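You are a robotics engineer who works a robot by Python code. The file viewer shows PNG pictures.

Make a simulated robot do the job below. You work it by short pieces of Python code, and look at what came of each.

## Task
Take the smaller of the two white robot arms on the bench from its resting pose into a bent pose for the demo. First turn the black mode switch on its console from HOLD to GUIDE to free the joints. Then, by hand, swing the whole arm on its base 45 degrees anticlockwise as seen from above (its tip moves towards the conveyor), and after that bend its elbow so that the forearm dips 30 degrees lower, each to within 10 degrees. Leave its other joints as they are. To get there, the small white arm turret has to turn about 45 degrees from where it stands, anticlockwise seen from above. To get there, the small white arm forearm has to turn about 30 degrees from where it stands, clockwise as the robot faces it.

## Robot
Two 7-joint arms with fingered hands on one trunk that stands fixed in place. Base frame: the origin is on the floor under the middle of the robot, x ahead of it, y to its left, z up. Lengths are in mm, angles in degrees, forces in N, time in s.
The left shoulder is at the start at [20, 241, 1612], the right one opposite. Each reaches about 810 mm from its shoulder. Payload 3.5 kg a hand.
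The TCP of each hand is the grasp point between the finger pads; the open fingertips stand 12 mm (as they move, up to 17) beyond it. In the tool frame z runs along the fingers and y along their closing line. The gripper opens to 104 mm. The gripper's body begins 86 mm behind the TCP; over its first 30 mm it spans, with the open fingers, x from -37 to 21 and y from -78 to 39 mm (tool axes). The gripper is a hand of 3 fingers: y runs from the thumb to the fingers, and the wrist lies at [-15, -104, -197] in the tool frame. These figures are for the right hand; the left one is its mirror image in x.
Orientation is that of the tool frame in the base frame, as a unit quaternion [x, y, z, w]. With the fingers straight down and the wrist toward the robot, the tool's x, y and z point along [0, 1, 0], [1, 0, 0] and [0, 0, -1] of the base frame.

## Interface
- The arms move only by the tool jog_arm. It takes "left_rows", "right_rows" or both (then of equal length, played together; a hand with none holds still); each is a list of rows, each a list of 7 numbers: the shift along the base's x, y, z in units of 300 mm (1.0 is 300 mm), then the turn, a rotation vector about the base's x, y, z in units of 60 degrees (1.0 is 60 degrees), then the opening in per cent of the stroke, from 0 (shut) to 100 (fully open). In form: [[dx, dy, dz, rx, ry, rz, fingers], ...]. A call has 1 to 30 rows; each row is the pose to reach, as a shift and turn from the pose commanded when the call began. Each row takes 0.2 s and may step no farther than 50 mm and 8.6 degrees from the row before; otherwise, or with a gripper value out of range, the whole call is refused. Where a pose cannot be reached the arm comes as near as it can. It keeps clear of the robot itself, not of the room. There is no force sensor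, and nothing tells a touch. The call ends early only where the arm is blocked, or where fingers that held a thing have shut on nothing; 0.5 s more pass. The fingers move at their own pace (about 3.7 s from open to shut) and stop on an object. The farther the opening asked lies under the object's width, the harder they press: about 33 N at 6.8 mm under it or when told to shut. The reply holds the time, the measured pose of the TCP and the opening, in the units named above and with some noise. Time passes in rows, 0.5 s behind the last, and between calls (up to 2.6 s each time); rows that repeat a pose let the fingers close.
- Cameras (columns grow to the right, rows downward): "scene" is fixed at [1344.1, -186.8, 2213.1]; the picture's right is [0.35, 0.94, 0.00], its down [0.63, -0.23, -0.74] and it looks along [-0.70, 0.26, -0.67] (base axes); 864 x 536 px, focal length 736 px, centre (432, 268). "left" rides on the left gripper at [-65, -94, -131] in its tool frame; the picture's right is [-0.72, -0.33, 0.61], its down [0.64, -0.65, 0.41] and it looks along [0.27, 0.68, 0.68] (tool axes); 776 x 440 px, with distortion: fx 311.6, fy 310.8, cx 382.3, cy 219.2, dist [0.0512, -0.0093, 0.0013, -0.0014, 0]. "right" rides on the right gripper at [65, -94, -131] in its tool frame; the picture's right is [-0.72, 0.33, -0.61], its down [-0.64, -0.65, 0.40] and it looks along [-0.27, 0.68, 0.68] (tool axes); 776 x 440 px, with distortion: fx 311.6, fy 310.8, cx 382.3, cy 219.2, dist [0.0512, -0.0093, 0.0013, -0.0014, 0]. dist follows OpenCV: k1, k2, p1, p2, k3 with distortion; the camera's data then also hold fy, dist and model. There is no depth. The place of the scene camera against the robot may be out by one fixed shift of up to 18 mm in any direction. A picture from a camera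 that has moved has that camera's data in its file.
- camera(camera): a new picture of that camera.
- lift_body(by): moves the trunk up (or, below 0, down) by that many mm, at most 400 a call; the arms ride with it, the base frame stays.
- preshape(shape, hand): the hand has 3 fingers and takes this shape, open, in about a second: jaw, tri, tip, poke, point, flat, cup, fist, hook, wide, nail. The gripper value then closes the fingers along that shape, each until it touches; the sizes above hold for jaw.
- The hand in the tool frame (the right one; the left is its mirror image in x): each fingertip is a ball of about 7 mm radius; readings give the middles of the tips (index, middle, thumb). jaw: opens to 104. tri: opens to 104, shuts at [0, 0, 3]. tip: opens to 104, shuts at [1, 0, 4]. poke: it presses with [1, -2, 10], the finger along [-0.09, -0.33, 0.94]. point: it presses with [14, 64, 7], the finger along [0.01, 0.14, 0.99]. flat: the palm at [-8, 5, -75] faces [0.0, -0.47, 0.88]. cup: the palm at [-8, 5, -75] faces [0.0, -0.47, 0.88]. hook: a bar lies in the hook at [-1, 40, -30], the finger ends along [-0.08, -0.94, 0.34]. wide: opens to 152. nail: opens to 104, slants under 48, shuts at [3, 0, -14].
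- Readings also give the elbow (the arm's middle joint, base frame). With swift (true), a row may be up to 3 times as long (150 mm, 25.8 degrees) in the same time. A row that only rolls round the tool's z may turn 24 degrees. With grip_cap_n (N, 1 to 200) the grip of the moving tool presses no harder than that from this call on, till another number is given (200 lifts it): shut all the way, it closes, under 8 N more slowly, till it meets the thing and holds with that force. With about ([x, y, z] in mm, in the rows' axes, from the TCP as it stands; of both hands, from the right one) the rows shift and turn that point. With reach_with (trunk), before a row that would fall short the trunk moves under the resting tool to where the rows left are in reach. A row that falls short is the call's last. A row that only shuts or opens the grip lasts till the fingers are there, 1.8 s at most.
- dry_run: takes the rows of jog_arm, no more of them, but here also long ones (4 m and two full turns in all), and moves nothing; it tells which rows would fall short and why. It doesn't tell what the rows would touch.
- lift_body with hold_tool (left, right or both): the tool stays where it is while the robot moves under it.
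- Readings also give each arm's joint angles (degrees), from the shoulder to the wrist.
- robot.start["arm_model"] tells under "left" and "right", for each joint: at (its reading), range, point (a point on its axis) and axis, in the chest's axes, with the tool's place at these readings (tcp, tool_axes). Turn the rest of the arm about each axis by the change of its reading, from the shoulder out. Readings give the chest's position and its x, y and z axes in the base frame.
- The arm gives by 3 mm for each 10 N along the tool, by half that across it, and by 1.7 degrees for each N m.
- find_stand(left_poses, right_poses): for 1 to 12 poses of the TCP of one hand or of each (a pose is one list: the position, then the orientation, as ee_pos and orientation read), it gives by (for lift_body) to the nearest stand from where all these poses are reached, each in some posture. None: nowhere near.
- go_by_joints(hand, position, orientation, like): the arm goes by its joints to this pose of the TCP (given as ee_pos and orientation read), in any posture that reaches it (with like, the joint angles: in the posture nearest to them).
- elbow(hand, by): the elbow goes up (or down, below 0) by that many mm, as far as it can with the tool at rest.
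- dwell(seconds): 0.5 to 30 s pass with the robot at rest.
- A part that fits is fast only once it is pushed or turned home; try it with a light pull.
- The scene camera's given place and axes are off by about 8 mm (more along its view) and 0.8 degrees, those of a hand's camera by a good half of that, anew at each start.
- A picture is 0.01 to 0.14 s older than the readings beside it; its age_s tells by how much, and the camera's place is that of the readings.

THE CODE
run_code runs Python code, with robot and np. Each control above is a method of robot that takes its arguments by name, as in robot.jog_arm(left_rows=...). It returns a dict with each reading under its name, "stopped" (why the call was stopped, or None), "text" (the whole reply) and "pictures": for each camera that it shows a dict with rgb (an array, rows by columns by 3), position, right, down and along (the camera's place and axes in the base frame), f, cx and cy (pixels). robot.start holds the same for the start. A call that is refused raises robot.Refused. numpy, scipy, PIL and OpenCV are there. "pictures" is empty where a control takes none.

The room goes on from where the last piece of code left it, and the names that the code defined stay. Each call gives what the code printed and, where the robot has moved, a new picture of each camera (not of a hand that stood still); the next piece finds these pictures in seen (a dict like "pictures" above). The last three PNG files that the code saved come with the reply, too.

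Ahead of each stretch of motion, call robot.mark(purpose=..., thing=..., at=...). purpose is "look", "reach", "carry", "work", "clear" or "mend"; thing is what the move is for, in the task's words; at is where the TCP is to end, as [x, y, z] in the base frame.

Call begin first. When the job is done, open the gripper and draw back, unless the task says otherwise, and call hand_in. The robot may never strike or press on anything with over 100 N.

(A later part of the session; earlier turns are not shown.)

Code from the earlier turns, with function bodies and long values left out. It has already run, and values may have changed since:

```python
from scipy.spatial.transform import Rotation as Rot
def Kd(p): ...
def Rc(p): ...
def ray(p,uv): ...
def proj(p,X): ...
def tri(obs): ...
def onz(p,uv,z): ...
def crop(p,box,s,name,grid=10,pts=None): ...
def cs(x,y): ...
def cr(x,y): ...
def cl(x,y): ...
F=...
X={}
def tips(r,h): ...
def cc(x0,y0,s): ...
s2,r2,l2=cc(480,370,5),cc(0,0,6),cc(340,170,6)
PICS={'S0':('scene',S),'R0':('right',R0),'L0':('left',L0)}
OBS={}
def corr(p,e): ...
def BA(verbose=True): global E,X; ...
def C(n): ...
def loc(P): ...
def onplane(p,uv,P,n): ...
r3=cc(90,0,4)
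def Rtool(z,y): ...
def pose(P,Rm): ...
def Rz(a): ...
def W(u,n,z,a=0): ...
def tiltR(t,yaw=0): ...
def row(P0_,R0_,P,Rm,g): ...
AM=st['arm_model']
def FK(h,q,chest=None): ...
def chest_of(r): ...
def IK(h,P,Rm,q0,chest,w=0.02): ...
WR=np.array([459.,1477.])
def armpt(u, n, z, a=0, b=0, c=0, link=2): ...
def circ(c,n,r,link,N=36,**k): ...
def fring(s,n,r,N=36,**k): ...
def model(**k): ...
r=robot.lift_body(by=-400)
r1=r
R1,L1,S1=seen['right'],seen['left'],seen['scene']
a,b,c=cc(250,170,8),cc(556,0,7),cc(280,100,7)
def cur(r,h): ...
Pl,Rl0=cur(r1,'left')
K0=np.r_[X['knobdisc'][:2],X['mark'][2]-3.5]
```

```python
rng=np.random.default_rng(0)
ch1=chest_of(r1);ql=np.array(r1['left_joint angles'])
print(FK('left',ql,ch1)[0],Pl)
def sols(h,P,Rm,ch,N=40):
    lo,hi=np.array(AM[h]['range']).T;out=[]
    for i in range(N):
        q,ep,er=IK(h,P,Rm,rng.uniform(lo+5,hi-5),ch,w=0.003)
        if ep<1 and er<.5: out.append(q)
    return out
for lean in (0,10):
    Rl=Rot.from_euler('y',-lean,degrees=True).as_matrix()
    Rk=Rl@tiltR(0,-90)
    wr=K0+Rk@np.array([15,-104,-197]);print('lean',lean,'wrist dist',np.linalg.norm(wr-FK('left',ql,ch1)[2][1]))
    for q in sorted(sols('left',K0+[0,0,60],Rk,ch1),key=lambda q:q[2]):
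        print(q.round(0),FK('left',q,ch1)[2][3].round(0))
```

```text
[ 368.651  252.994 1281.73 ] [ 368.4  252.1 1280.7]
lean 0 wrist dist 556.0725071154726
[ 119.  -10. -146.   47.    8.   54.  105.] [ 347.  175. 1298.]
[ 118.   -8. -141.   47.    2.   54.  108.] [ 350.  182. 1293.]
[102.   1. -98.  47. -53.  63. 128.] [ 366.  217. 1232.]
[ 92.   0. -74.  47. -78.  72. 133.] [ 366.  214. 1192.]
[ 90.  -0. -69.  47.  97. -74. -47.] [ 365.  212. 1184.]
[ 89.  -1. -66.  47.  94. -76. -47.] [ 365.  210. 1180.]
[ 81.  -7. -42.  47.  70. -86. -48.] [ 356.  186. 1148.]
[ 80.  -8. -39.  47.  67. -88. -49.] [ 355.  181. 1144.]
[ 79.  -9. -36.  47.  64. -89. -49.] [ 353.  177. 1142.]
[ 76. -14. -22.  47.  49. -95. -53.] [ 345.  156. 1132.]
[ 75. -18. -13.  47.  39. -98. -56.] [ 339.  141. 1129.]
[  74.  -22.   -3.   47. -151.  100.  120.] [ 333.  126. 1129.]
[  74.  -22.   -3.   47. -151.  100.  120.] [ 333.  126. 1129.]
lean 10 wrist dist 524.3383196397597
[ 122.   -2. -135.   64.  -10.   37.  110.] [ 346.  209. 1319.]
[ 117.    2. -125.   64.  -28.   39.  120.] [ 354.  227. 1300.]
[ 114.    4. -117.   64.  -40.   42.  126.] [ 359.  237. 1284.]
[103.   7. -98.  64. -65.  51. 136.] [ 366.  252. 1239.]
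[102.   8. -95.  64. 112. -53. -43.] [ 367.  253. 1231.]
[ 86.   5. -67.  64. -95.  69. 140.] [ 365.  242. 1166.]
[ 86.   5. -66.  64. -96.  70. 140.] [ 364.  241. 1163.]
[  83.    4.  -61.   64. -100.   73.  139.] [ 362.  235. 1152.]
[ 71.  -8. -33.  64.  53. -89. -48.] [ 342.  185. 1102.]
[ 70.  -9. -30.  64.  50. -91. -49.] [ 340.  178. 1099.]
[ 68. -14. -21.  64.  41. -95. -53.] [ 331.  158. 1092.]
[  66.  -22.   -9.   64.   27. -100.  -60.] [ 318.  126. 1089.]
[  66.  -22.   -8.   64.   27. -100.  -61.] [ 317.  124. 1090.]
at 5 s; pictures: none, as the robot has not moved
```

```python
B=(X['plNL']+X['plFR']+X['fl2']+X['fl4'])/4;B[2]=0
shc=(X['sh1']+X['sh2']+X['sh3'])/3
n0=shc-B;n0[2]=0;n0/=np.linalg.norm(n0);u0=np.cross([0,0,1],n0)
Sc,Rr,Lc=C('S0'),C('R0'),C('L0')
els=[onplane(Lc,l2(*u),X['el3'],n0) for u in [(480,211),(636,162),(612,253)]]
print(B,np.degrees(np.arctan2(u0[1],u0[0])),loc(shc),loc(np.mean(els,0)))
SH=np.array([0,shc[2]]);EL=loc(np.mean(els,0))[[0,2]]
for d in (135,140,145):
    print(np.mean([loc(onplane(Rr,r3(*u),B+d*n0,n0)) for u in [(962,1058),(940,1110),(1000,1134)]],0))
def seg(a,b,r,N=10): return [np.r_[a+(b-a)*t,r] for t in np.linspace(0,1,N)]
def white(**k):
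    A=lambda p,n,l=2:armpt(p[0],n,p[1],link=l,**k)
    return np.array(seg(A(SH,0,1),A(SH,115,1),52)+seg(A(SH,115,1),A(EL,175,1),45)+seg(A(EL,75),A(EL,180),46)+seg(A(EL,73),A((EL+WR)/2,73),39)+seg(A((EL+WR)/2,73),A(WR,108),38)+seg(A(WR,40),A(WR+[45,-110],40),33)+seg(B+[0,0,910],B+[0,0,1200],50))
def robo(h,q,ch):
    P,Rm,p=FK(h,q,ch);s=1 if h=='right' else -1
    T=lambda v:P+Rm@np.array([s*v[0],v[1],v[2]])
    return np.array(seg(p[1],p[3],55)+seg(p[3],p[5],48)+seg(p[5],T([-8,-20,-100]),42)+seg(T([-8,-20,-100]),T([0,45,-65]),25)+seg(T([0,45,-65]),T([0,59,0]),18)+seg(T([0,-40,-90]),T([0,-59,2]),12)+[np.r_[T([65,-94,-131]),28]])
def clear(a,b): return (np.linalg.norm(a[:,None,:3]-b[None,:,:3],axis=2)-a[:,None,3]-b[None,:,3]).min()
Wm=white();Rb=robo('right',r1['right_joint angles'],ch1)
Rk=tiltR(0,-90)
for tgt,Rt,seed in ((K0+[0,0,70],Rk,[95,0,-80,47,105,-70,-48]),(K0+[0,0,70],Rk,[85,-3,-55,47,85,-80,-48]),(np.array([480,30,1080.]),tiltR(0,-60),[80,15,-70,80,105,-70,-30])):
    q,ep,er=IK('left',tgt,Rt,np.array(seed,float),ch1);print(q,ep,er)
    for t in np.linspace(0,1,11):
        qq=ql+(q-ql)*t;P,Rm,p=FK('left',qq,ch1);b_=robo('left',qq,ch1)
        print(round(t,1),P.round(0),Rm[:,2].round(2),'elb',p[3].round(0),'wr',p[5].round(0),'white',clear(b_,Wm).round(0),'right',clear(b_,Rb).round(0))
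```

```text
[771.363 228.655   0.   ] -114.83515083706824 [  -0.     153.011 1230.429] [  98.785  219.898 1518.621]
[ 457.58   135.    1461.746]
[ 457.32   140.    1468.958]
[ 457.06   145.    1476.169]
[ 95.069   0.622 -78.336  47.093 107.01  -70.861 -47.197] 0.00013339312760183298 2.77841134409681e-05
0.0 [ 369.  253. 1282.] [ 0. -0. -1.] elb [  68.  459. 1420.] wr [ 264.  268. 1479.] white 135.0 right 150.0
0.1 [ 390.  322. 1297.] [ 0.07 -0.2  -0.98] elb [  55.  503. 1362.] wr [ 272.  373. 1481.] white 136.0 right 246.0
0.2 [ 412.  379. 1281.] [ 0.11 -0.38 -0.92] elb [  60.  531. 1296.] wr [ 287.  465. 1446.] white 148.0 right 288.0
0.3 [ 442.  409. 1238.] [ 0.1  -0.52 -0.85] elb [  85.  542. 1232.] wr [ 320.  527. 1384.] white 142.0 right 288.0
0.4 [ 482.  400. 1185.] [ 0.05 -0.63 -0.78] elb [ 127.  535. 1177.] wr [ 372.  548. 1313.] white 107.0 right 288.0
0.5 [ 524.  352. 1133.] [-0.04 -0.67 -0.74] elb [ 181.  511. 1138.] wr [ 438.  523. 1249.] white 66.0 right 288.0
0.6 [ 560.  273. 1094.] [-0.14 -0.66 -0.74] elb [ 239.  471. 1118.] wr [ 505.  458. 1206.] white 23.0 right 288.0
0.7 [ 580.  176. 1067.] [-0.23 -0.57 -0.79] elb [ 293.  417. 1118.] wr [ 559.  364. 1187.] white 21.0 right 288.0
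0.8 [ 583.   80. 1051.] [-0.25 -0.42 -0.87] elb [ 336.  354. 1137.] wr [ 591.  254. 1191.] white -12.0 right 266.0
0.9 [ 574.   -4. 1042.] [-0.18 -0.22 -0.96] elb [ 361.  286. 1168.] wr [ 598.  142. 1210.] white 53.0 right 196.0
1.0 [ 565.  -67. 1038.] [-0.  0. -1.] elb [ 367.  216. 1206.] wr [ 580.   38. 1236.] white 132.0 right 139.0
[ 86.395  -3.068 -55.664  47.085  84.227 -80.991 -46.177] 0.00023457558566593821 5.0526568466654206e-05
0.0 [ 369.  253. 1282.] [ 0. -0. -1.] elb [  68.  459. 1420.] wr [ 264.  268. 1479.] white 135.0 right 150.0
0.1 [ 392.  325. 1303.] [ 0.09 -0.17 -0.98] elb [  57.  503. 1361.] wr [ 269.  369. 1485.] white 134.0 right 244.0
0.2 [ 414.  390. 1290.] [ 0.15 -0.31 -0.94] elb [  63.  532. 1295.] wr [ 281.  461. 1455.] white 151.0 right 288.0
0.3 [ 443.  429. 1247.] [ 0.16 -0.44 -0.89] elb [  87.  542. 1229.] wr [ 310.  527. 1398.] white 157.0 right 288.0
0.4 [ 482.  432. 1189.] [ 0.12 -0.53 -0.84] elb [ 127.  535. 1171.] wr [ 358.  556. 1328.] white 130.0 right 288.0
0.5 [ 526.  393. 1131.] [ 0.04 -0.58 -0.81] elb [ 179.  509. 1127.] wr [ 422.  541. 1262.] white 90.0 right 288.0
0.6 [ 566.  318. 1085.] [-0.06 -0.58 -0.81] elb [ 235.  467. 1102.] wr [ 491.  484. 1214.] white 41.0 right 288.0
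0.7 [ 592.  220. 1056.] [-0.15 -0.52 -0.84] elb [ 288.  411. 1096.] wr [ 551.  394. 1191.] white 27.0 right 288.0
0.8 [ 599.  114. 1041.] [-0.19 -0.38 -0.9 ] elb [ 331.  346. 1109.] wr [ 590.  280. 1191.] white -14.0 right 288.0
0.9 [ 588.   16. 1037.] [-0.15 -0.2  -0.97] elb [ 357.  274. 1136.] wr [ 600.  158. 1209.] white 38.0 right 211.0
1.0 [ 565.  -67. 1038.] [-0. -0. -1.] elb [ 363.  201. 1171.] wr [ 580.   38. 1236.] white 139.0 right 139.0
[ 89.374  30.507 -67.536 105.232  80.12  -73.474  12.907] 0.006760934681435426 0.0017448109892945127
0.0 [ 369.  253. 1282.] [ 0. -0. -1.] elb [  68.  459. 1420.] wr [ 264.  268. 1479.] white 135.0 right 150.0
0.1 [ 380.  307. 1280.] [ 0.05 -0.12 -0.99] elb [  53.  494. 1375.] wr [ 265.  338. 1470.] white 141.0 right 215.0
0.2 [ 391.  346. 1262.] [ 0.07 -0.22 -0.97] elb [  51.  521. 1325.] wr [ 272.  396. 1444.] white 154.0 right 268.0
0.3 [ 407.  364. 1231.] [ 0.07 -0.32 -0.94] elb [  63.  537. 1274.] wr [ 287.  435. 1407.] white 151.0 right 288.0
0.4 [ 427.  360. 1196.] [ 0.05 -0.4  -0.92] elb [  88.  542. 1227.] wr [ 314.  452. 1366.] white 131.0 right 288.0
0.5 [ 450.  332. 1163.] [ 0.   -0.44 -0.9 ] elb [ 125.  537. 1188.] wr [ 348.  443. 1328.] white 107.0 right 288.0
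0.6 [ 472.  284. 1136.] [-0.05 -0.44 -0.9 ] elb [ 169.  521. 1160.] wr [ 386.  410. 1299.] white 77.0 right 288.0
0.7 [ 488.  223. 1116.] [-0.1  -0.39 -0.91] elb [ 217.  495. 1147.] wr [ 420.  357. 1282.] white 73.0 right 288.0
0.8 [ 494.  155. 1102.] [-0.12 -0.3  -0.95] elb [ 264.  460. 1147.] wr [ 443.  287. 1275.] white 98.0 right 238.0
0.9 [ 490.   88. 1091.] [-0.09 -0.16 -0.98] elb [ 305.  418. 1160.] wr [ 450.  208. 1276.] white 104.0 right 179.0
1.0 [ 480.   30. 1080.] [-0.  0. -1.] elb [ 337.  371. 1185.] wr [ 441.  128. 1277.] white 141.0 right 122.0
at 5 s; pictures: none, as the robot has not moved
```

```python
for tgt,Rt,seed in ((np.array([440,80,1120.]),tiltR(0,-45),[80,35,-60,110,90,-75,10]),(np.array([450,70,1110.]),tiltR(0,-40),[80,45,-60,110,95,-75,10])):
    q,ep,er=IK('left',tgt,Rt,np.array(seed,float),ch1);print(q,ep,er)
    for t in np.linspace(0,1,11):
        qq=ql+(q-ql)*t;P,Rm,p=FK('left',qq,ch1);b_=robo('left',qq,ch1)
        print(round(t,1),P.round(0),Rm[:,2].round(2),'elb',p[3].round(0),'wr',p[5].round(0),'white',clear(b_,Wm).round(0),'right',clear(b_,Rb).round(0))
    qq=q.copy()
    yaw0=np.degrees(np.arctan2(Rt[1,1],Rt[0,1]))
    for t in np.linspace(0,1,6):
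        qq,ep,er=IK('left',tgt+(K0+[0,0,50]-tgt)*t,tiltR(0,yaw0+(-90-yaw0)*t),qq,ch1);b_=robo('left',qq,ch1)
        print('  jog',qq.round(0),round(ep,1),clear(b_,Wm).round(0),clear(b_,Rb).round(0))
    for a_ in (0,20,42):
        qq,ep,er=IK('left',K0,tiltR(0,-90+a_),qq,ch1);b_=robo('left',qq,ch1)
        print('  turn',qq.round(0),round(ep,1),clear(b_,Wm).round(0),clear(b_,Rb).round(0))
```

```text
[ 89.862  38.284 -59.19  120.442  77.241 -85.045  33.595] 0.0030569337398503836 0.0008137616682566056
0.0 [ 369.  253. 1282.] [ 0. -0. -1.] elb [  68.  459. 1420.] wr [ 264.  268. 1479.] white 135.0 right 150.0
0.1 [ 373.  303. 1277.] [ 0.04 -0.09 -0.99] elb [  52.  492. 1379.] wr [ 261.  328. 1469.] white 146.0 right 206.0
0.2 [ 378.  338. 1259.] [ 0.06 -0.18 -0.98] elb [  47.  517. 1333.] wr [ 262.  377. 1446.] white 164.0 right 251.0
0.3 [ 387.  354. 1232.] [ 0.05 -0.27 -0.96] elb [  56.  534. 1286.] wr [ 271.  410. 1415.] white 167.0 right 282.0
0.4 [ 400.  351. 1202.] [ 0.03 -0.33 -0.94] elb [  77.  542. 1242.] wr [ 289.  424. 1382.] white 154.0 right 288.0
0.5 [ 416.  328. 1175.] [-0.01 -0.37 -0.93] elb [ 110.  540. 1204.] wr [ 313.  418. 1352.] white 136.0 right 288.0
0.6 [ 432.  290. 1154.] [-0.05 -0.37 -0.93] elb [ 150.  530. 1177.] wr [ 341.  393. 1330.] white 113.0 right 285.0
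0.7 [ 444.  241. 1139.] [-0.09 -0.34 -0.94] elb [ 195.  510. 1163.] wr [ 365.  351. 1317.] white 102.0 right 259.0
0.8 [ 450.  186. 1131.] [-0.1  -0.26 -0.96] elb [ 240.  483. 1161.] wr [ 382.  295. 1313.] white 121.0 right 225.0
0.9 [ 448.  130. 1125.] [-0.07 -0.14 -0.99] elb [ 282.  448. 1172.] wr [ 386.  232. 1315.] white 147.0 right 188.0
1.0 [ 440.   80. 1120.] [-0. -0. -1.] elb [ 317.  408. 1193.] wr [ 377.  165. 1317.] white 166.0 right 133.0
  jog [ 90.  38. -59. 120.  77. -85.  34.] 0.0 166.0 133.0
  jog [ 88.  33. -61. 112.  77. -80.  21.] 0.0 146.0 122.0
  jog [ 86.  27. -63. 101.  79. -77.   7.] 0.0 133.0 121.0
  jog [ 85.  19. -64.  88.  82. -75.  -9.] 0.0 127.0 123.0
  jog [ 85.  11. -64.  71.  86. -75. -26.] 0.0 129.0 132.0
  jog [ 87.  -1. -63.  47.  90. -77. -47.] 0.0 143.0 151.0
  turn [ 82.  -2. -64.  46.  88. -73. -50.] 0.0 153.0 171.0
  turn [ 79.   5. -66.  64.  75. -65. -19.] 0.0 165.0 153.0
  turn [ 77.   7. -67.  75.  56. -67.  14.] 0.0 190.0 121.0
[ 90.91   36.381 -62.859 119.576  72.97  -84.704  39.627] 0.00399871960636449 0.0011041187013137322
0.0 [ 369.  253. 1282.] [ 0. -0. -1.] elb [  68.  459. 1420.] wr [ 264.  268. 1479.] white 135.0 right 150.0
0.1 [ 375.  305. 1277.] [ 0.04 -0.1  -0.99] elb [  52.  493. 1378.] wr [ 261.  330. 1468.] white 146.0 right 208.0
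0.2 [ 381.  341. 1257.] [ 0.06 -0.19 -0.98] elb [  48.  518. 1331.] wr [ 264.  380. 1444.] white 164.0 right 254.0
0.3 [ 391.  358. 1229.] [ 0.06 -0.28 -0.96] elb [  57.  535. 1283.] wr [ 274.  413. 1411.] white 165.0 right 286.0
0.4 [ 406.  354. 1197.] [ 0.04 -0.35 -0.94] elb [  80.  542. 1238.] wr [ 294.  426. 1376.] white 151.0 right 288.0
0.5 [ 424.  329. 1168.] [-0.   -0.39 -0.92] elb [ 114.  540. 1201.] wr [ 320.  418. 1345.] white 132.0 right 288.0
0.6 [ 441.  288. 1146.] [-0.05 -0.39 -0.92] elb [ 156.  527. 1174.] wr [ 349.  390. 1322.] white 105.0 right 287.0
0.7 [ 454.  236. 1131.] [-0.09 -0.35 -0.93] elb [ 202.  506. 1160.] wr [ 373.  344. 1309.] white 93.0 right 259.0
0.8 [ 460.  178. 1121.] [-0.11 -0.27 -0.96] elb [ 248.  477. 1160.] wr [ 389.  285. 1305.] white 115.0 right 223.0
0.9 [ 458.  121. 1115.] [-0.08 -0.15 -0.99] elb [ 289.  441. 1172.] wr [ 392.  218. 1306.] white 146.0 right 175.0
1.0 [ 450.   70. 1110.] [-0. -0. -1.] elb [ 323.  399. 1196.] wr [ 380.  149. 1307.] white 172.0 right 128.0
  jog [ 91.  36. -63. 120.  73. -85.  40.] 0.0 172.0 128.0
  jog [ 89.  32. -64. 111.  74. -79.  26.] 0.0 153.0 121.0
  jog [ 87.  26. -65. 100.  77. -75.  11.] 0.0 139.0 117.0
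  jog [ 86.  19. -66.  87.  82. -73.  -6.] 0.0 131.0 120.0
  jog [ 85.  11. -65.  71.  86. -73. -25.] 0.0 131.0 131.0
  jog [ 87.  -1. -63.  47.  91. -76. -47.] 0.0 143.0 151.0
  turn [ 82.  -1. -65.  46.  89. -72. -50.] 0.0 153.0 171.0
  turn [ 79.   5. -67.  64.  76. -65. -19.] 0.0 165.0 153.0
  turn [ 77.   7. -68.  75.  57. -66.  14.] 0.0 189.0 121.0
at 5 s; pictures: none, as the robot has not moved
```

```python
robot.mark(purpose='reach',thing='black mode switch',at=[float(v) for v in K0])
CMD={'left':(np.array([440,80,1120.]),tiltR(0,-45))}
r=robot.go_by_joints(hand='left',position=[440,80,1120],orientation=pose([0,0,0],tiltR(0,-45))[3:],like=[89.9,38.3,-59.2,120.4,77.2,-85,33.6])
print(r['text']);r2_=r
from scipy.spatial.transform import Slerp
def path(P0_,R0_,way,step=30,astep=7,ease=True):
    # way: list of (P,R,g); evenly timed poses through them
    Ps=[P0_]+[np.array(w[0],float) for w in way];Rs=[R0_]+[w[1] for w in way]
    L=[max(np.linalg.norm(Ps[i+1]-Ps[i])/step,np.degrees(Rot.from_matrix(Rs[i+1]@Rs[i].T).magnitude())/astep,1e-3) for i in range(len(way))]
    T=np.r_[0,np.cumsum(L)];N=int(np.ceil(T[-1]*(1.25 if ease else 1)))
    s=np.arange(1,N+1)/N
    if ease: s=.5*s+.5*(3*s**2-2*s**3)
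    sl=Slerp(T,Rot.from_matrix(Rs));out=[]
    for t in np.clip(s*T[-1],0,T[-1]):
        i=min(np.searchsorted(T,t)-1,len(way)-1)
        out.append((np.array([np.interp(t,T,[p[k] for p in Ps]) for k in range(3)]),sl(t).as_matrix(),way[i][2]))
    return out
def rows_of(h,poses): return [[float(v) for v in row(*CMD[h],*p)] for p in poses]
def jog(h,poses,**k):
    r=robot.jog_arm(**{h+'_rows':rows_of(h,poses)},**k);CMD[h]=poses[-1][:2]
    print('\n'.join(l for l in r['text'].split('\n') if not l.startswith('left_' if h=='right' else 'right_')),'\nstopped',r['stopped'],'cmd',CMD[h][0]);return r
pp=path(*CMD['left'],[(K0+[-2,0,35],tiltR(0,-90),32)])
print(robot.dry_run(left_rows=rows_of('left',pp+[(K0+[-2,0,0],tiltR(0,-90+a_),32) for a_ in (0,10,20,30,42)]))['text'])
```

```text
time: 8.9
left_ee_pos: [441.2, 80.1, 1121.1]
left_orientation: [0.924, 0.382, -0.002, 0.0]
left_opening: 103.6
left_shape: jaw
left_fingertips: [[-6.5, 57.7, 2.8], [11.4, 59.3, 4.1], [-0.7, -58.8, 2.4]]
left_joint angles: [88.8, 37.8, -58.2, 120.0, 76.9, -85.8, 32.9]
left_elbow: [317.8, 407.4, 1189.2]
right_ee_pos: [336.7, -80.0, 1277.0]
right_orientation: [0.708, 0.706, 0.001, 0.0]
right_opening: 103.6
right_shape: jaw
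right_fingertips: [[5.5, 57.4, 2.3], [-11.6, 59.0, 3.5], [-0.2, -58.0, 2.1]]
right_joint angles: [128.4, 25.6, -61.6, 119.1, -81.3, 115.1, -85.8]
right_elbow: [294.8, -348.2, 1370.4]
trunk travel left (down, up): [-307.0, 448.0]
chest position: [42.7, 0.4, 1212.7]
chest axes: [[0.9926, -0.0001, -0.1213], [0.0001, 1.0, -0.0001], [0.1213, 0.0001, 0.9926]]
every row is in reach
left fingertips at the last pose, as now bent (base frame): [[598.0, -114.0, 966.0], [611.0, -103.0, 965.0], [524.0, -23.0, 967.0]]
at 9 s; pictures: scene, left
```

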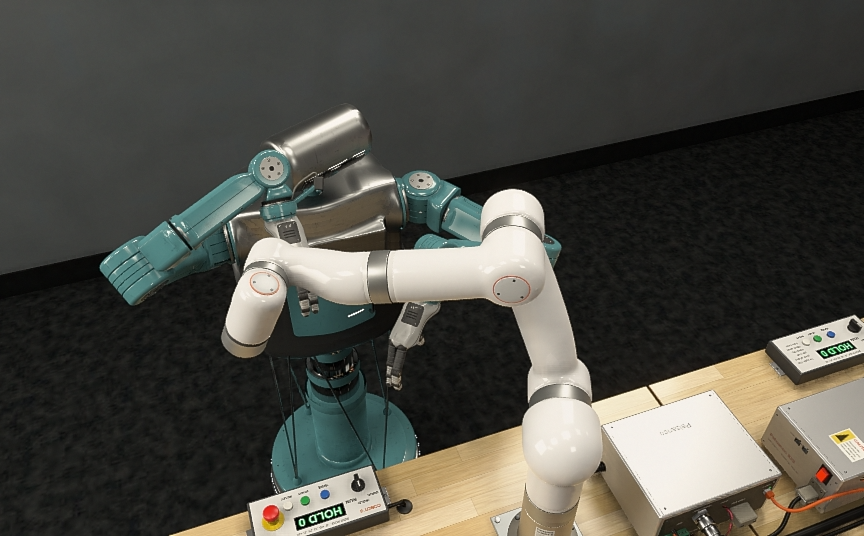

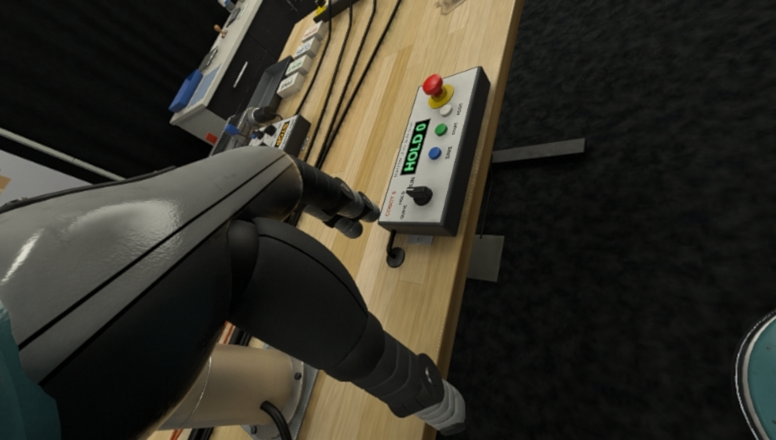

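```python
PICS['L2']=('left',seen['left'])
crop(seen['left'],(360,60,520,280),6,'a.png',10,proj(C('L2'),list(X.values())))
r=jog('left',pp);r3_=r
p=robot.camera(camera='left')['pictures']['left'];PICS['L3']=('left',p)
crop(p,(300,100,580,380),5,'b.png',10,np.r_[proj(C('L3'),[X[k] for k in list(F)+['mark']]),proj(C('L3'),tips(r,'left'))])
```

```text
time: 11.3
left_ee_pos: [562.1, -67.1, 1003.1]
left_orientation: [1.0, 0.001, 0.0, 0.0]
left_opening: 33.1
left_shape: jaw
left_fingertips: [[-6.0, 24.4, 3.9], [11.3, 23.8, 4.1], [-0.1, -23.6, 3.4]]
left_joint angles: [84.8, -1.3, -62.9, 47.6, 89.2, -75.2, -47.6]
left_elbow: [359.8, 207.0, 1159.8]
left joints allow a turn about the tool's z of: [10.0, -140.0]
trunk travel left (down, up): [-307.0, 448.0]
chest position: [42.8, 0.3, 1212.6]
chest axes: [[0.9926, 0.0, -0.1214], [0.0, 1.0, 0.0], [0.1214, 0.0, 0.9926]] 
stopped None cmd [ 563.388  -66.846 1003.468]
at 11 s; pictures: scene, left, a.png, b.png
```

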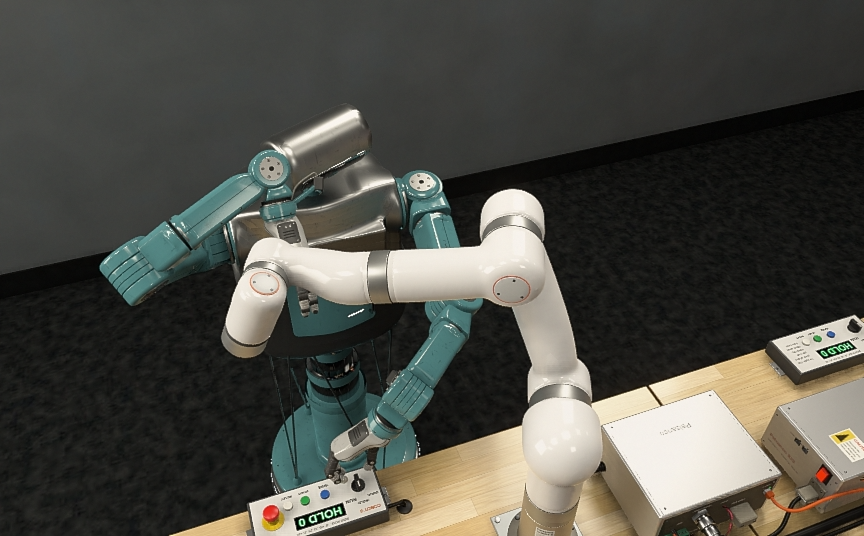

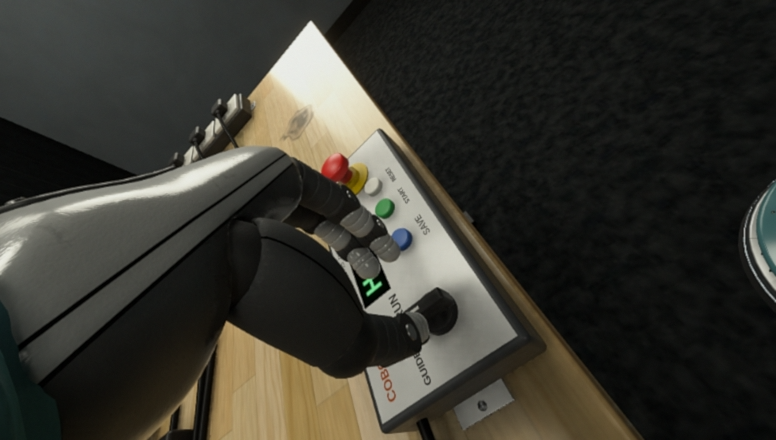

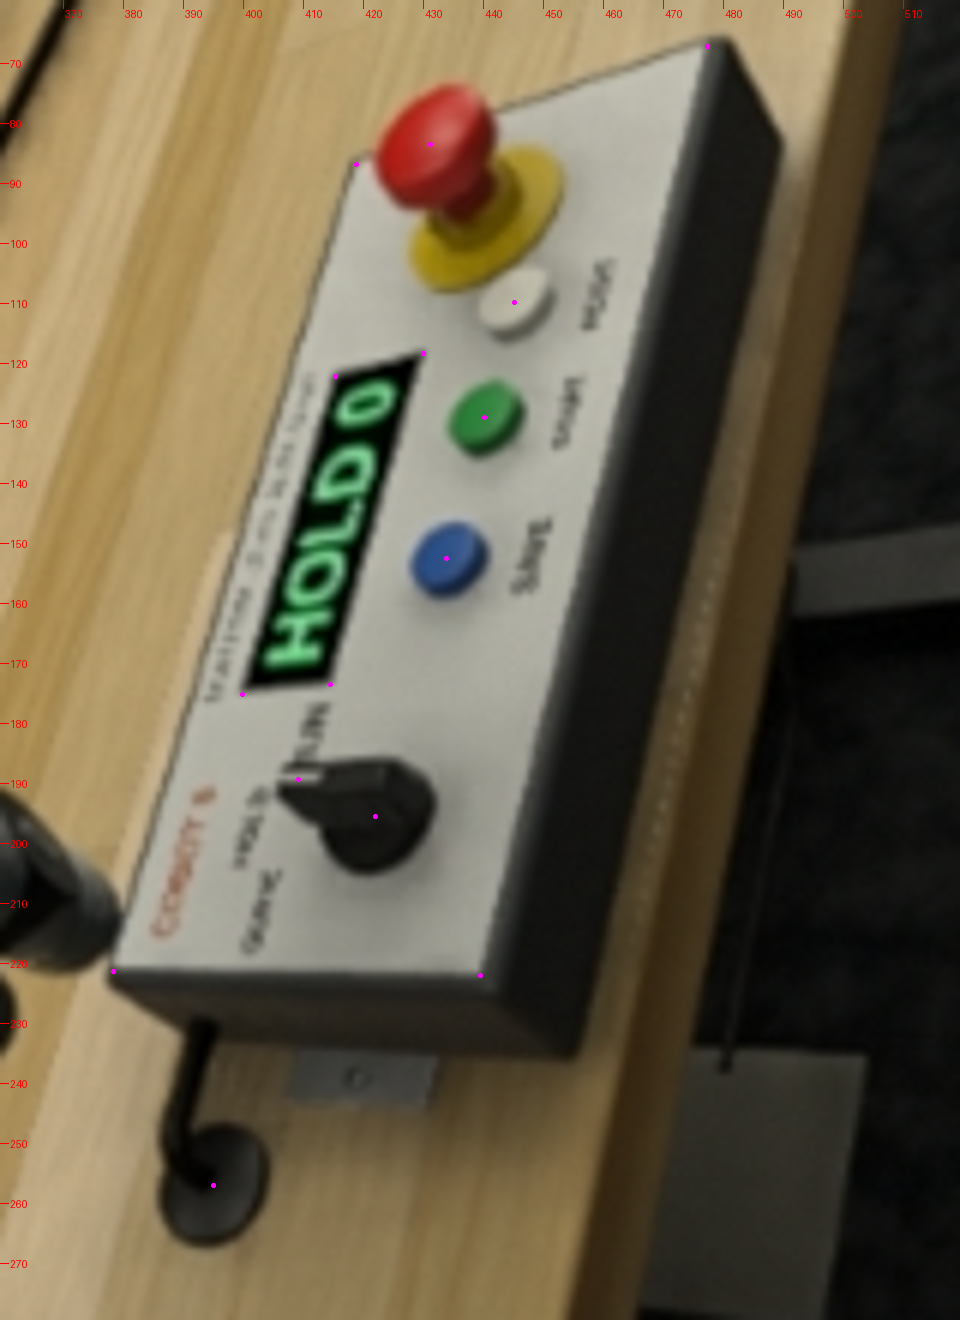

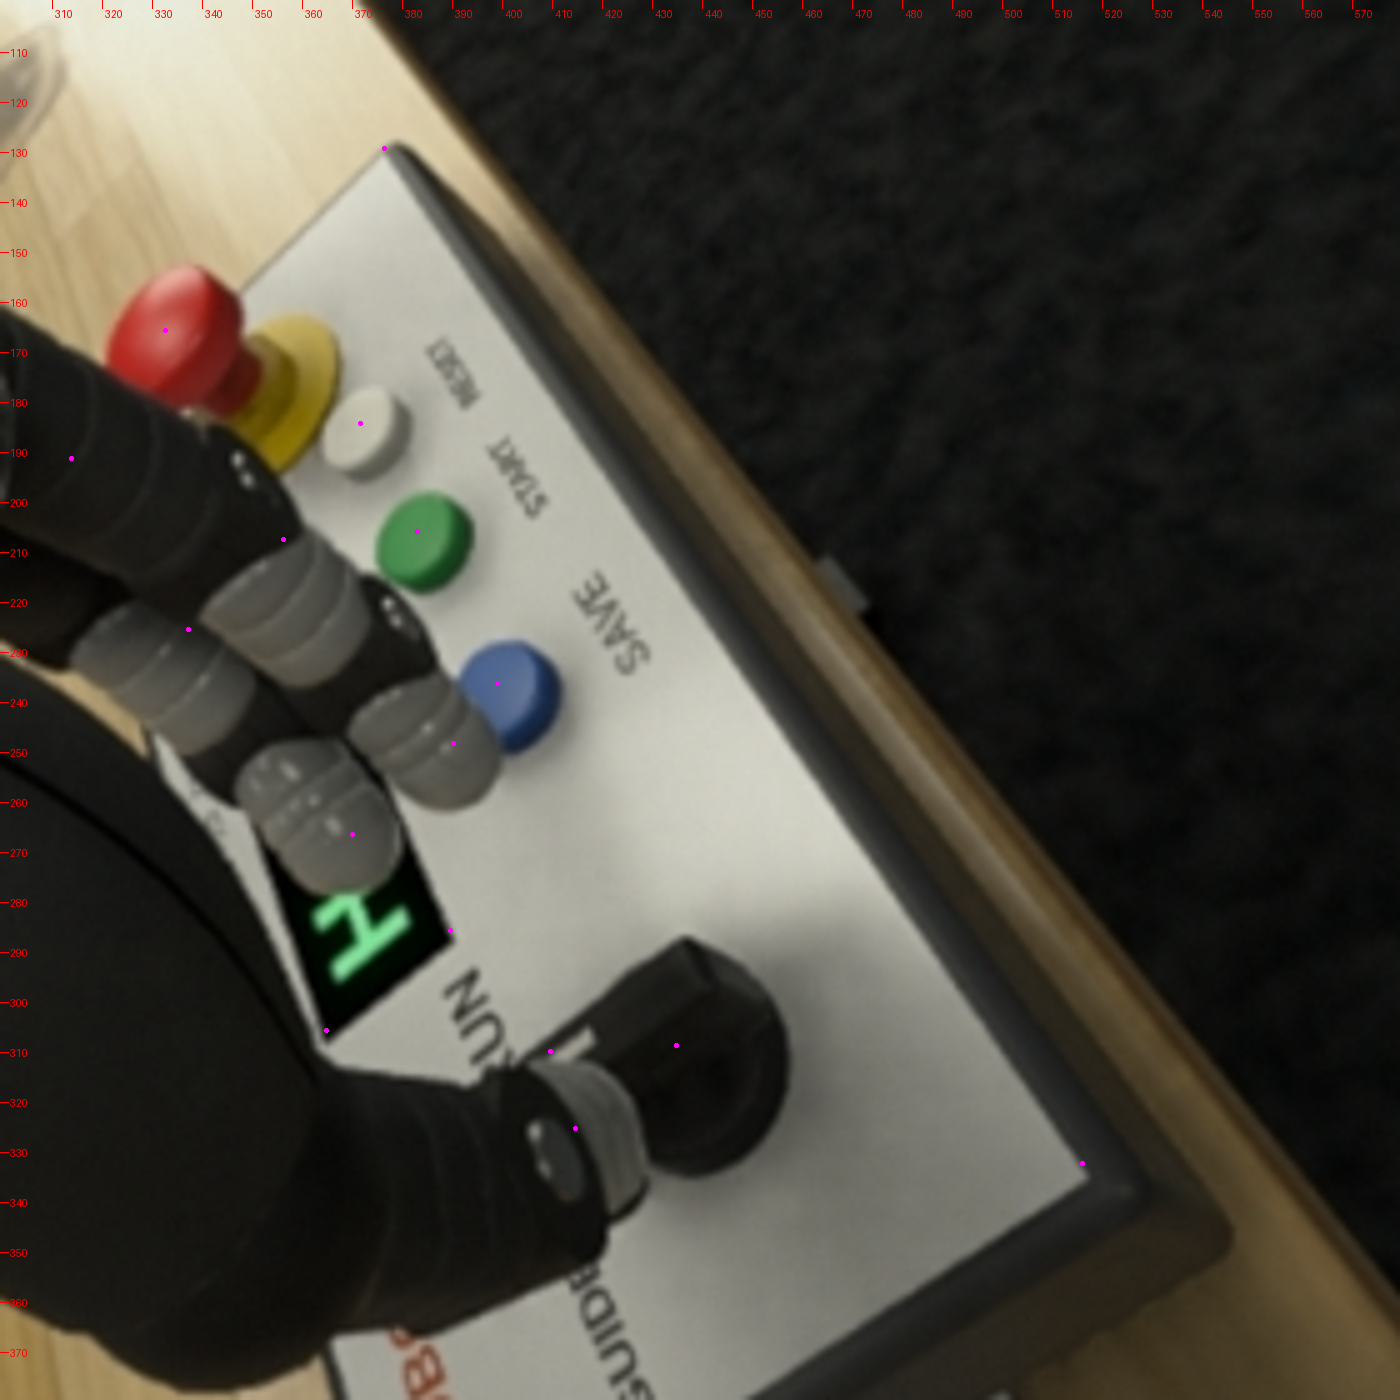

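```python
K0=np.array([565.4,-66.2,968.3])
G=K0+[-2,0,0]
pp=path(*CMD['left'],[(G,tiltR(0,-90),24)],step=12)
pp+=[(G,tiltR(0,-90),0)]
r=jog('left',pp,grip_cap_n=22)
p=robot.camera(camera='left')['pictures']['left'];crop(p,(280,150,520,380),5,'a.png',10)
p=robot.camera(camera='scene')['pictures']['scene'];crop(p,(280,420,420,536),8,'b.png',10)
```

```text
time: 13.9
left_ee_pos: [562.7, -66.2, 968.5]
left_orientation: [1.0, 0.001, 0.0, 0.0]
left_opening: 5.5
left_shape: jaw
left_fingertips: [[-1.4, 8.4, 2.6], [12.1, 8.7, 2.3], [0.1, -10.2, 2.0]]
left_joint angles: [81.1, -1.1, -63.4, 47.5, 87.7, -72.7, -49.5]
left_elbow: [359.5, 208.9, 1138.9]
left joints allow a turn about the tool's z of: [10.0, -140.0]
trunk travel left (down, up): [-307.0, 448.0]
chest position: [42.6, 0.3, 1212.6]
chest axes: [[0.9926, 0.0, -0.1213], [0.0, 1.0, 0.0], [0.1213, 0.0, 0.9926]] 
stopped None cmd [563.4 -66.2 968.3]
at 14 s; pictures: scene, left, a.png, b.png
```

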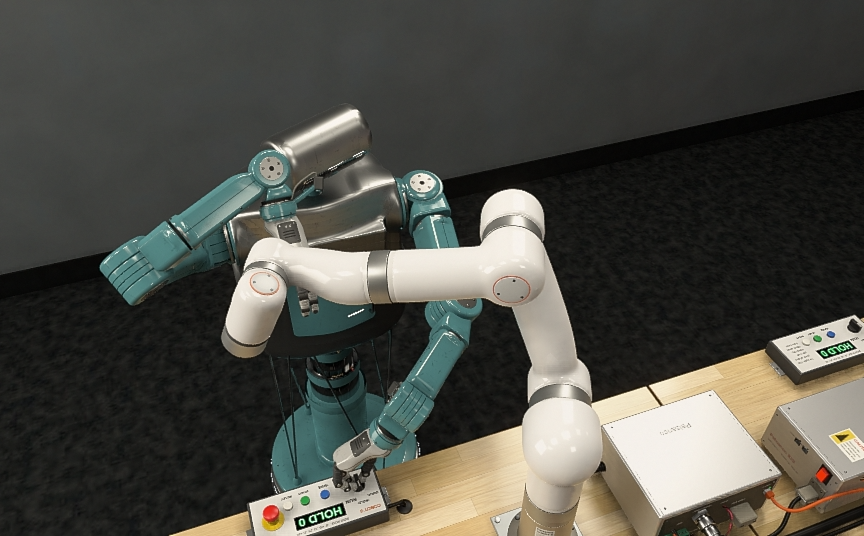

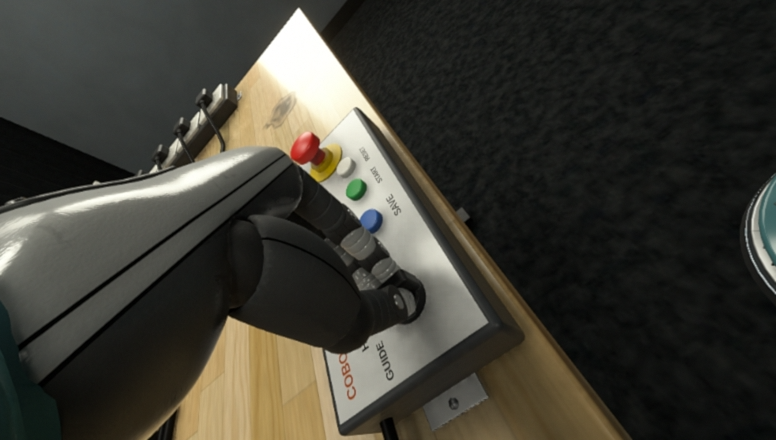

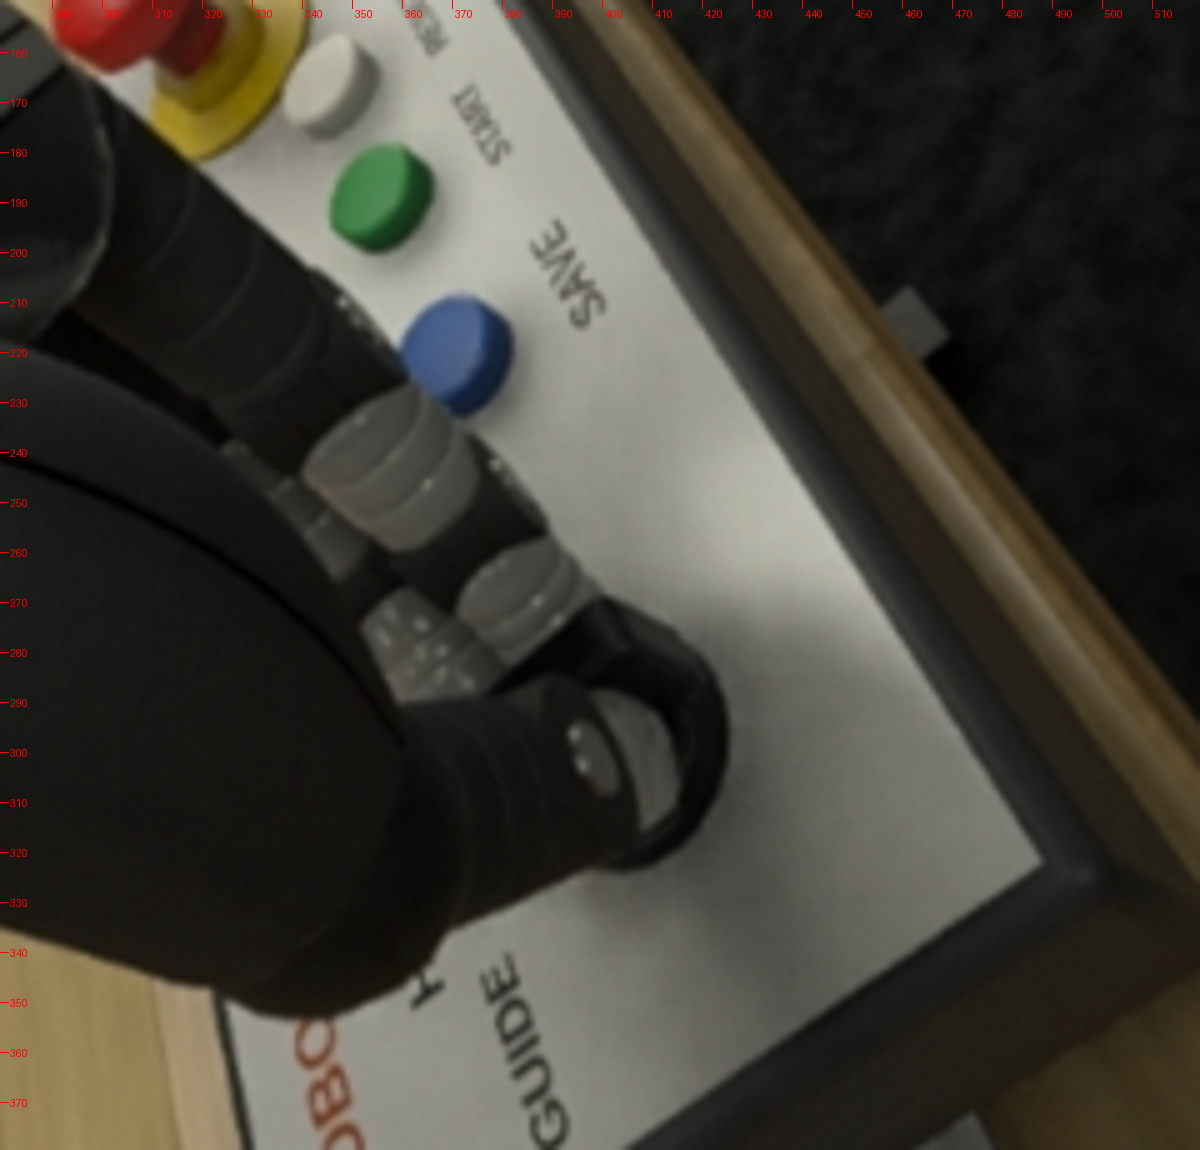

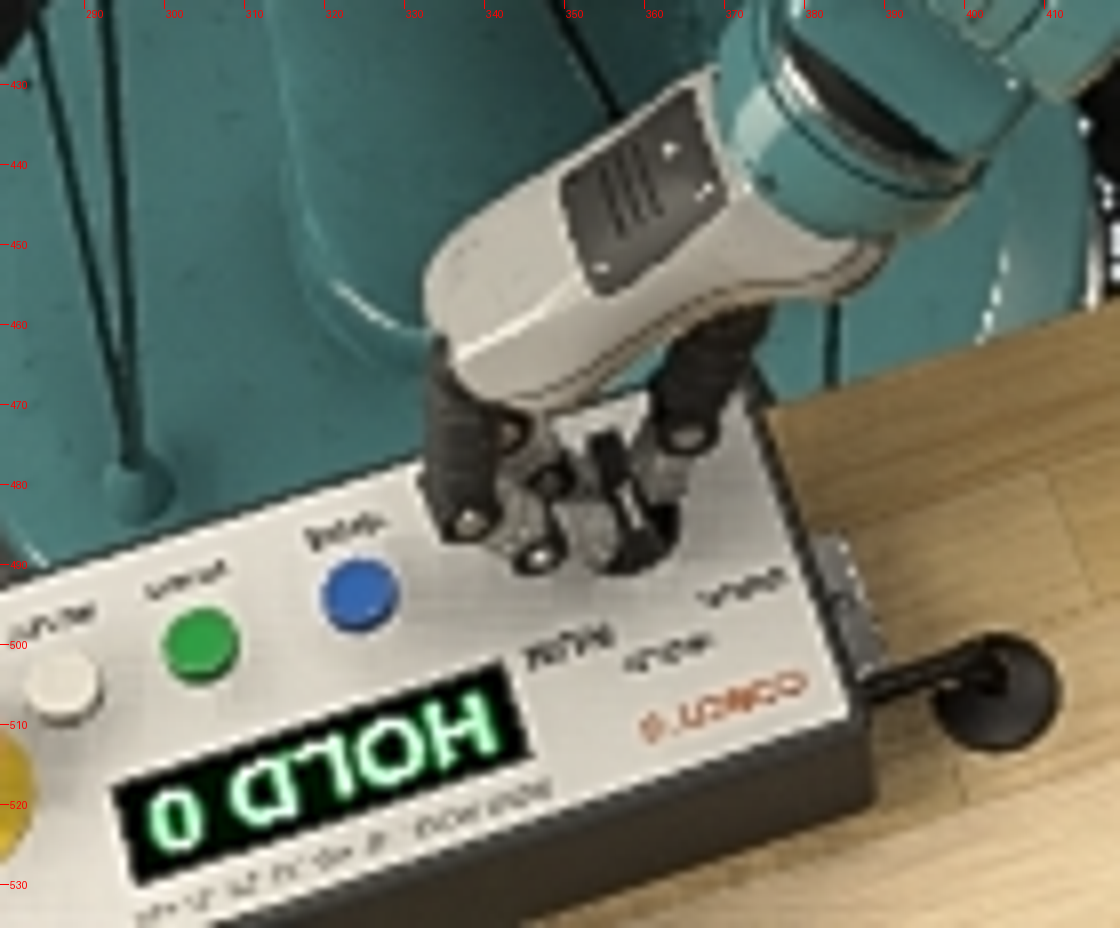

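```python
pp=[(K0+Rz(a_)@(G-K0),tiltR(0,-90+a_),0) for a_ in (3,8,14,20,26,32,37,41,43)]
robot.mark(purpose='work',thing='black mode switch',at=[float(v) for v in pp[-1][0]])
r=jog('left',pp)
p=robot.camera(camera='left')['pictures']['left'];crop(p,(280,150,520,380),5,'a.png',10)
p=robot.camera(camera='scene')['pictures']['scene'];crop(p,(280,420,420,536),8,'b.png',10)
```

```text
time: 16.0
left_ee_pos: [563.9, -68.7, 968.9]
left_orientation: [0.931, 0.366, 0.0, 0.004]
left_opening: 4.1
left_shape: jaw
left_fingertips: [[-3.0, 7.7, 4.3], [11.6, 9.2, 3.0], [1.2, -8.1, 3.2]]
left_joint angles: [79.5, 7.8, -72.3, 75.5, 58.4, -63.8, 17.9]
left_elbow: [353.0, 255.7, 1125.9]
left joints allow a turn about the tool's z of: [50.0, -90.0]
trunk travel left (down, up): [-307.0, 448.0]
chest position: [42.9, 0.1, 1212.4]
chest axes: [[0.9926, 0.0, -0.1216], [0.0, 1.0, 0.0002], [0.1216, -0.0002, 0.9926]] 
stopped None cmd [563.937 -67.564 968.3  ]
at 16 s; pictures: scene, left, a.png, b.png
```

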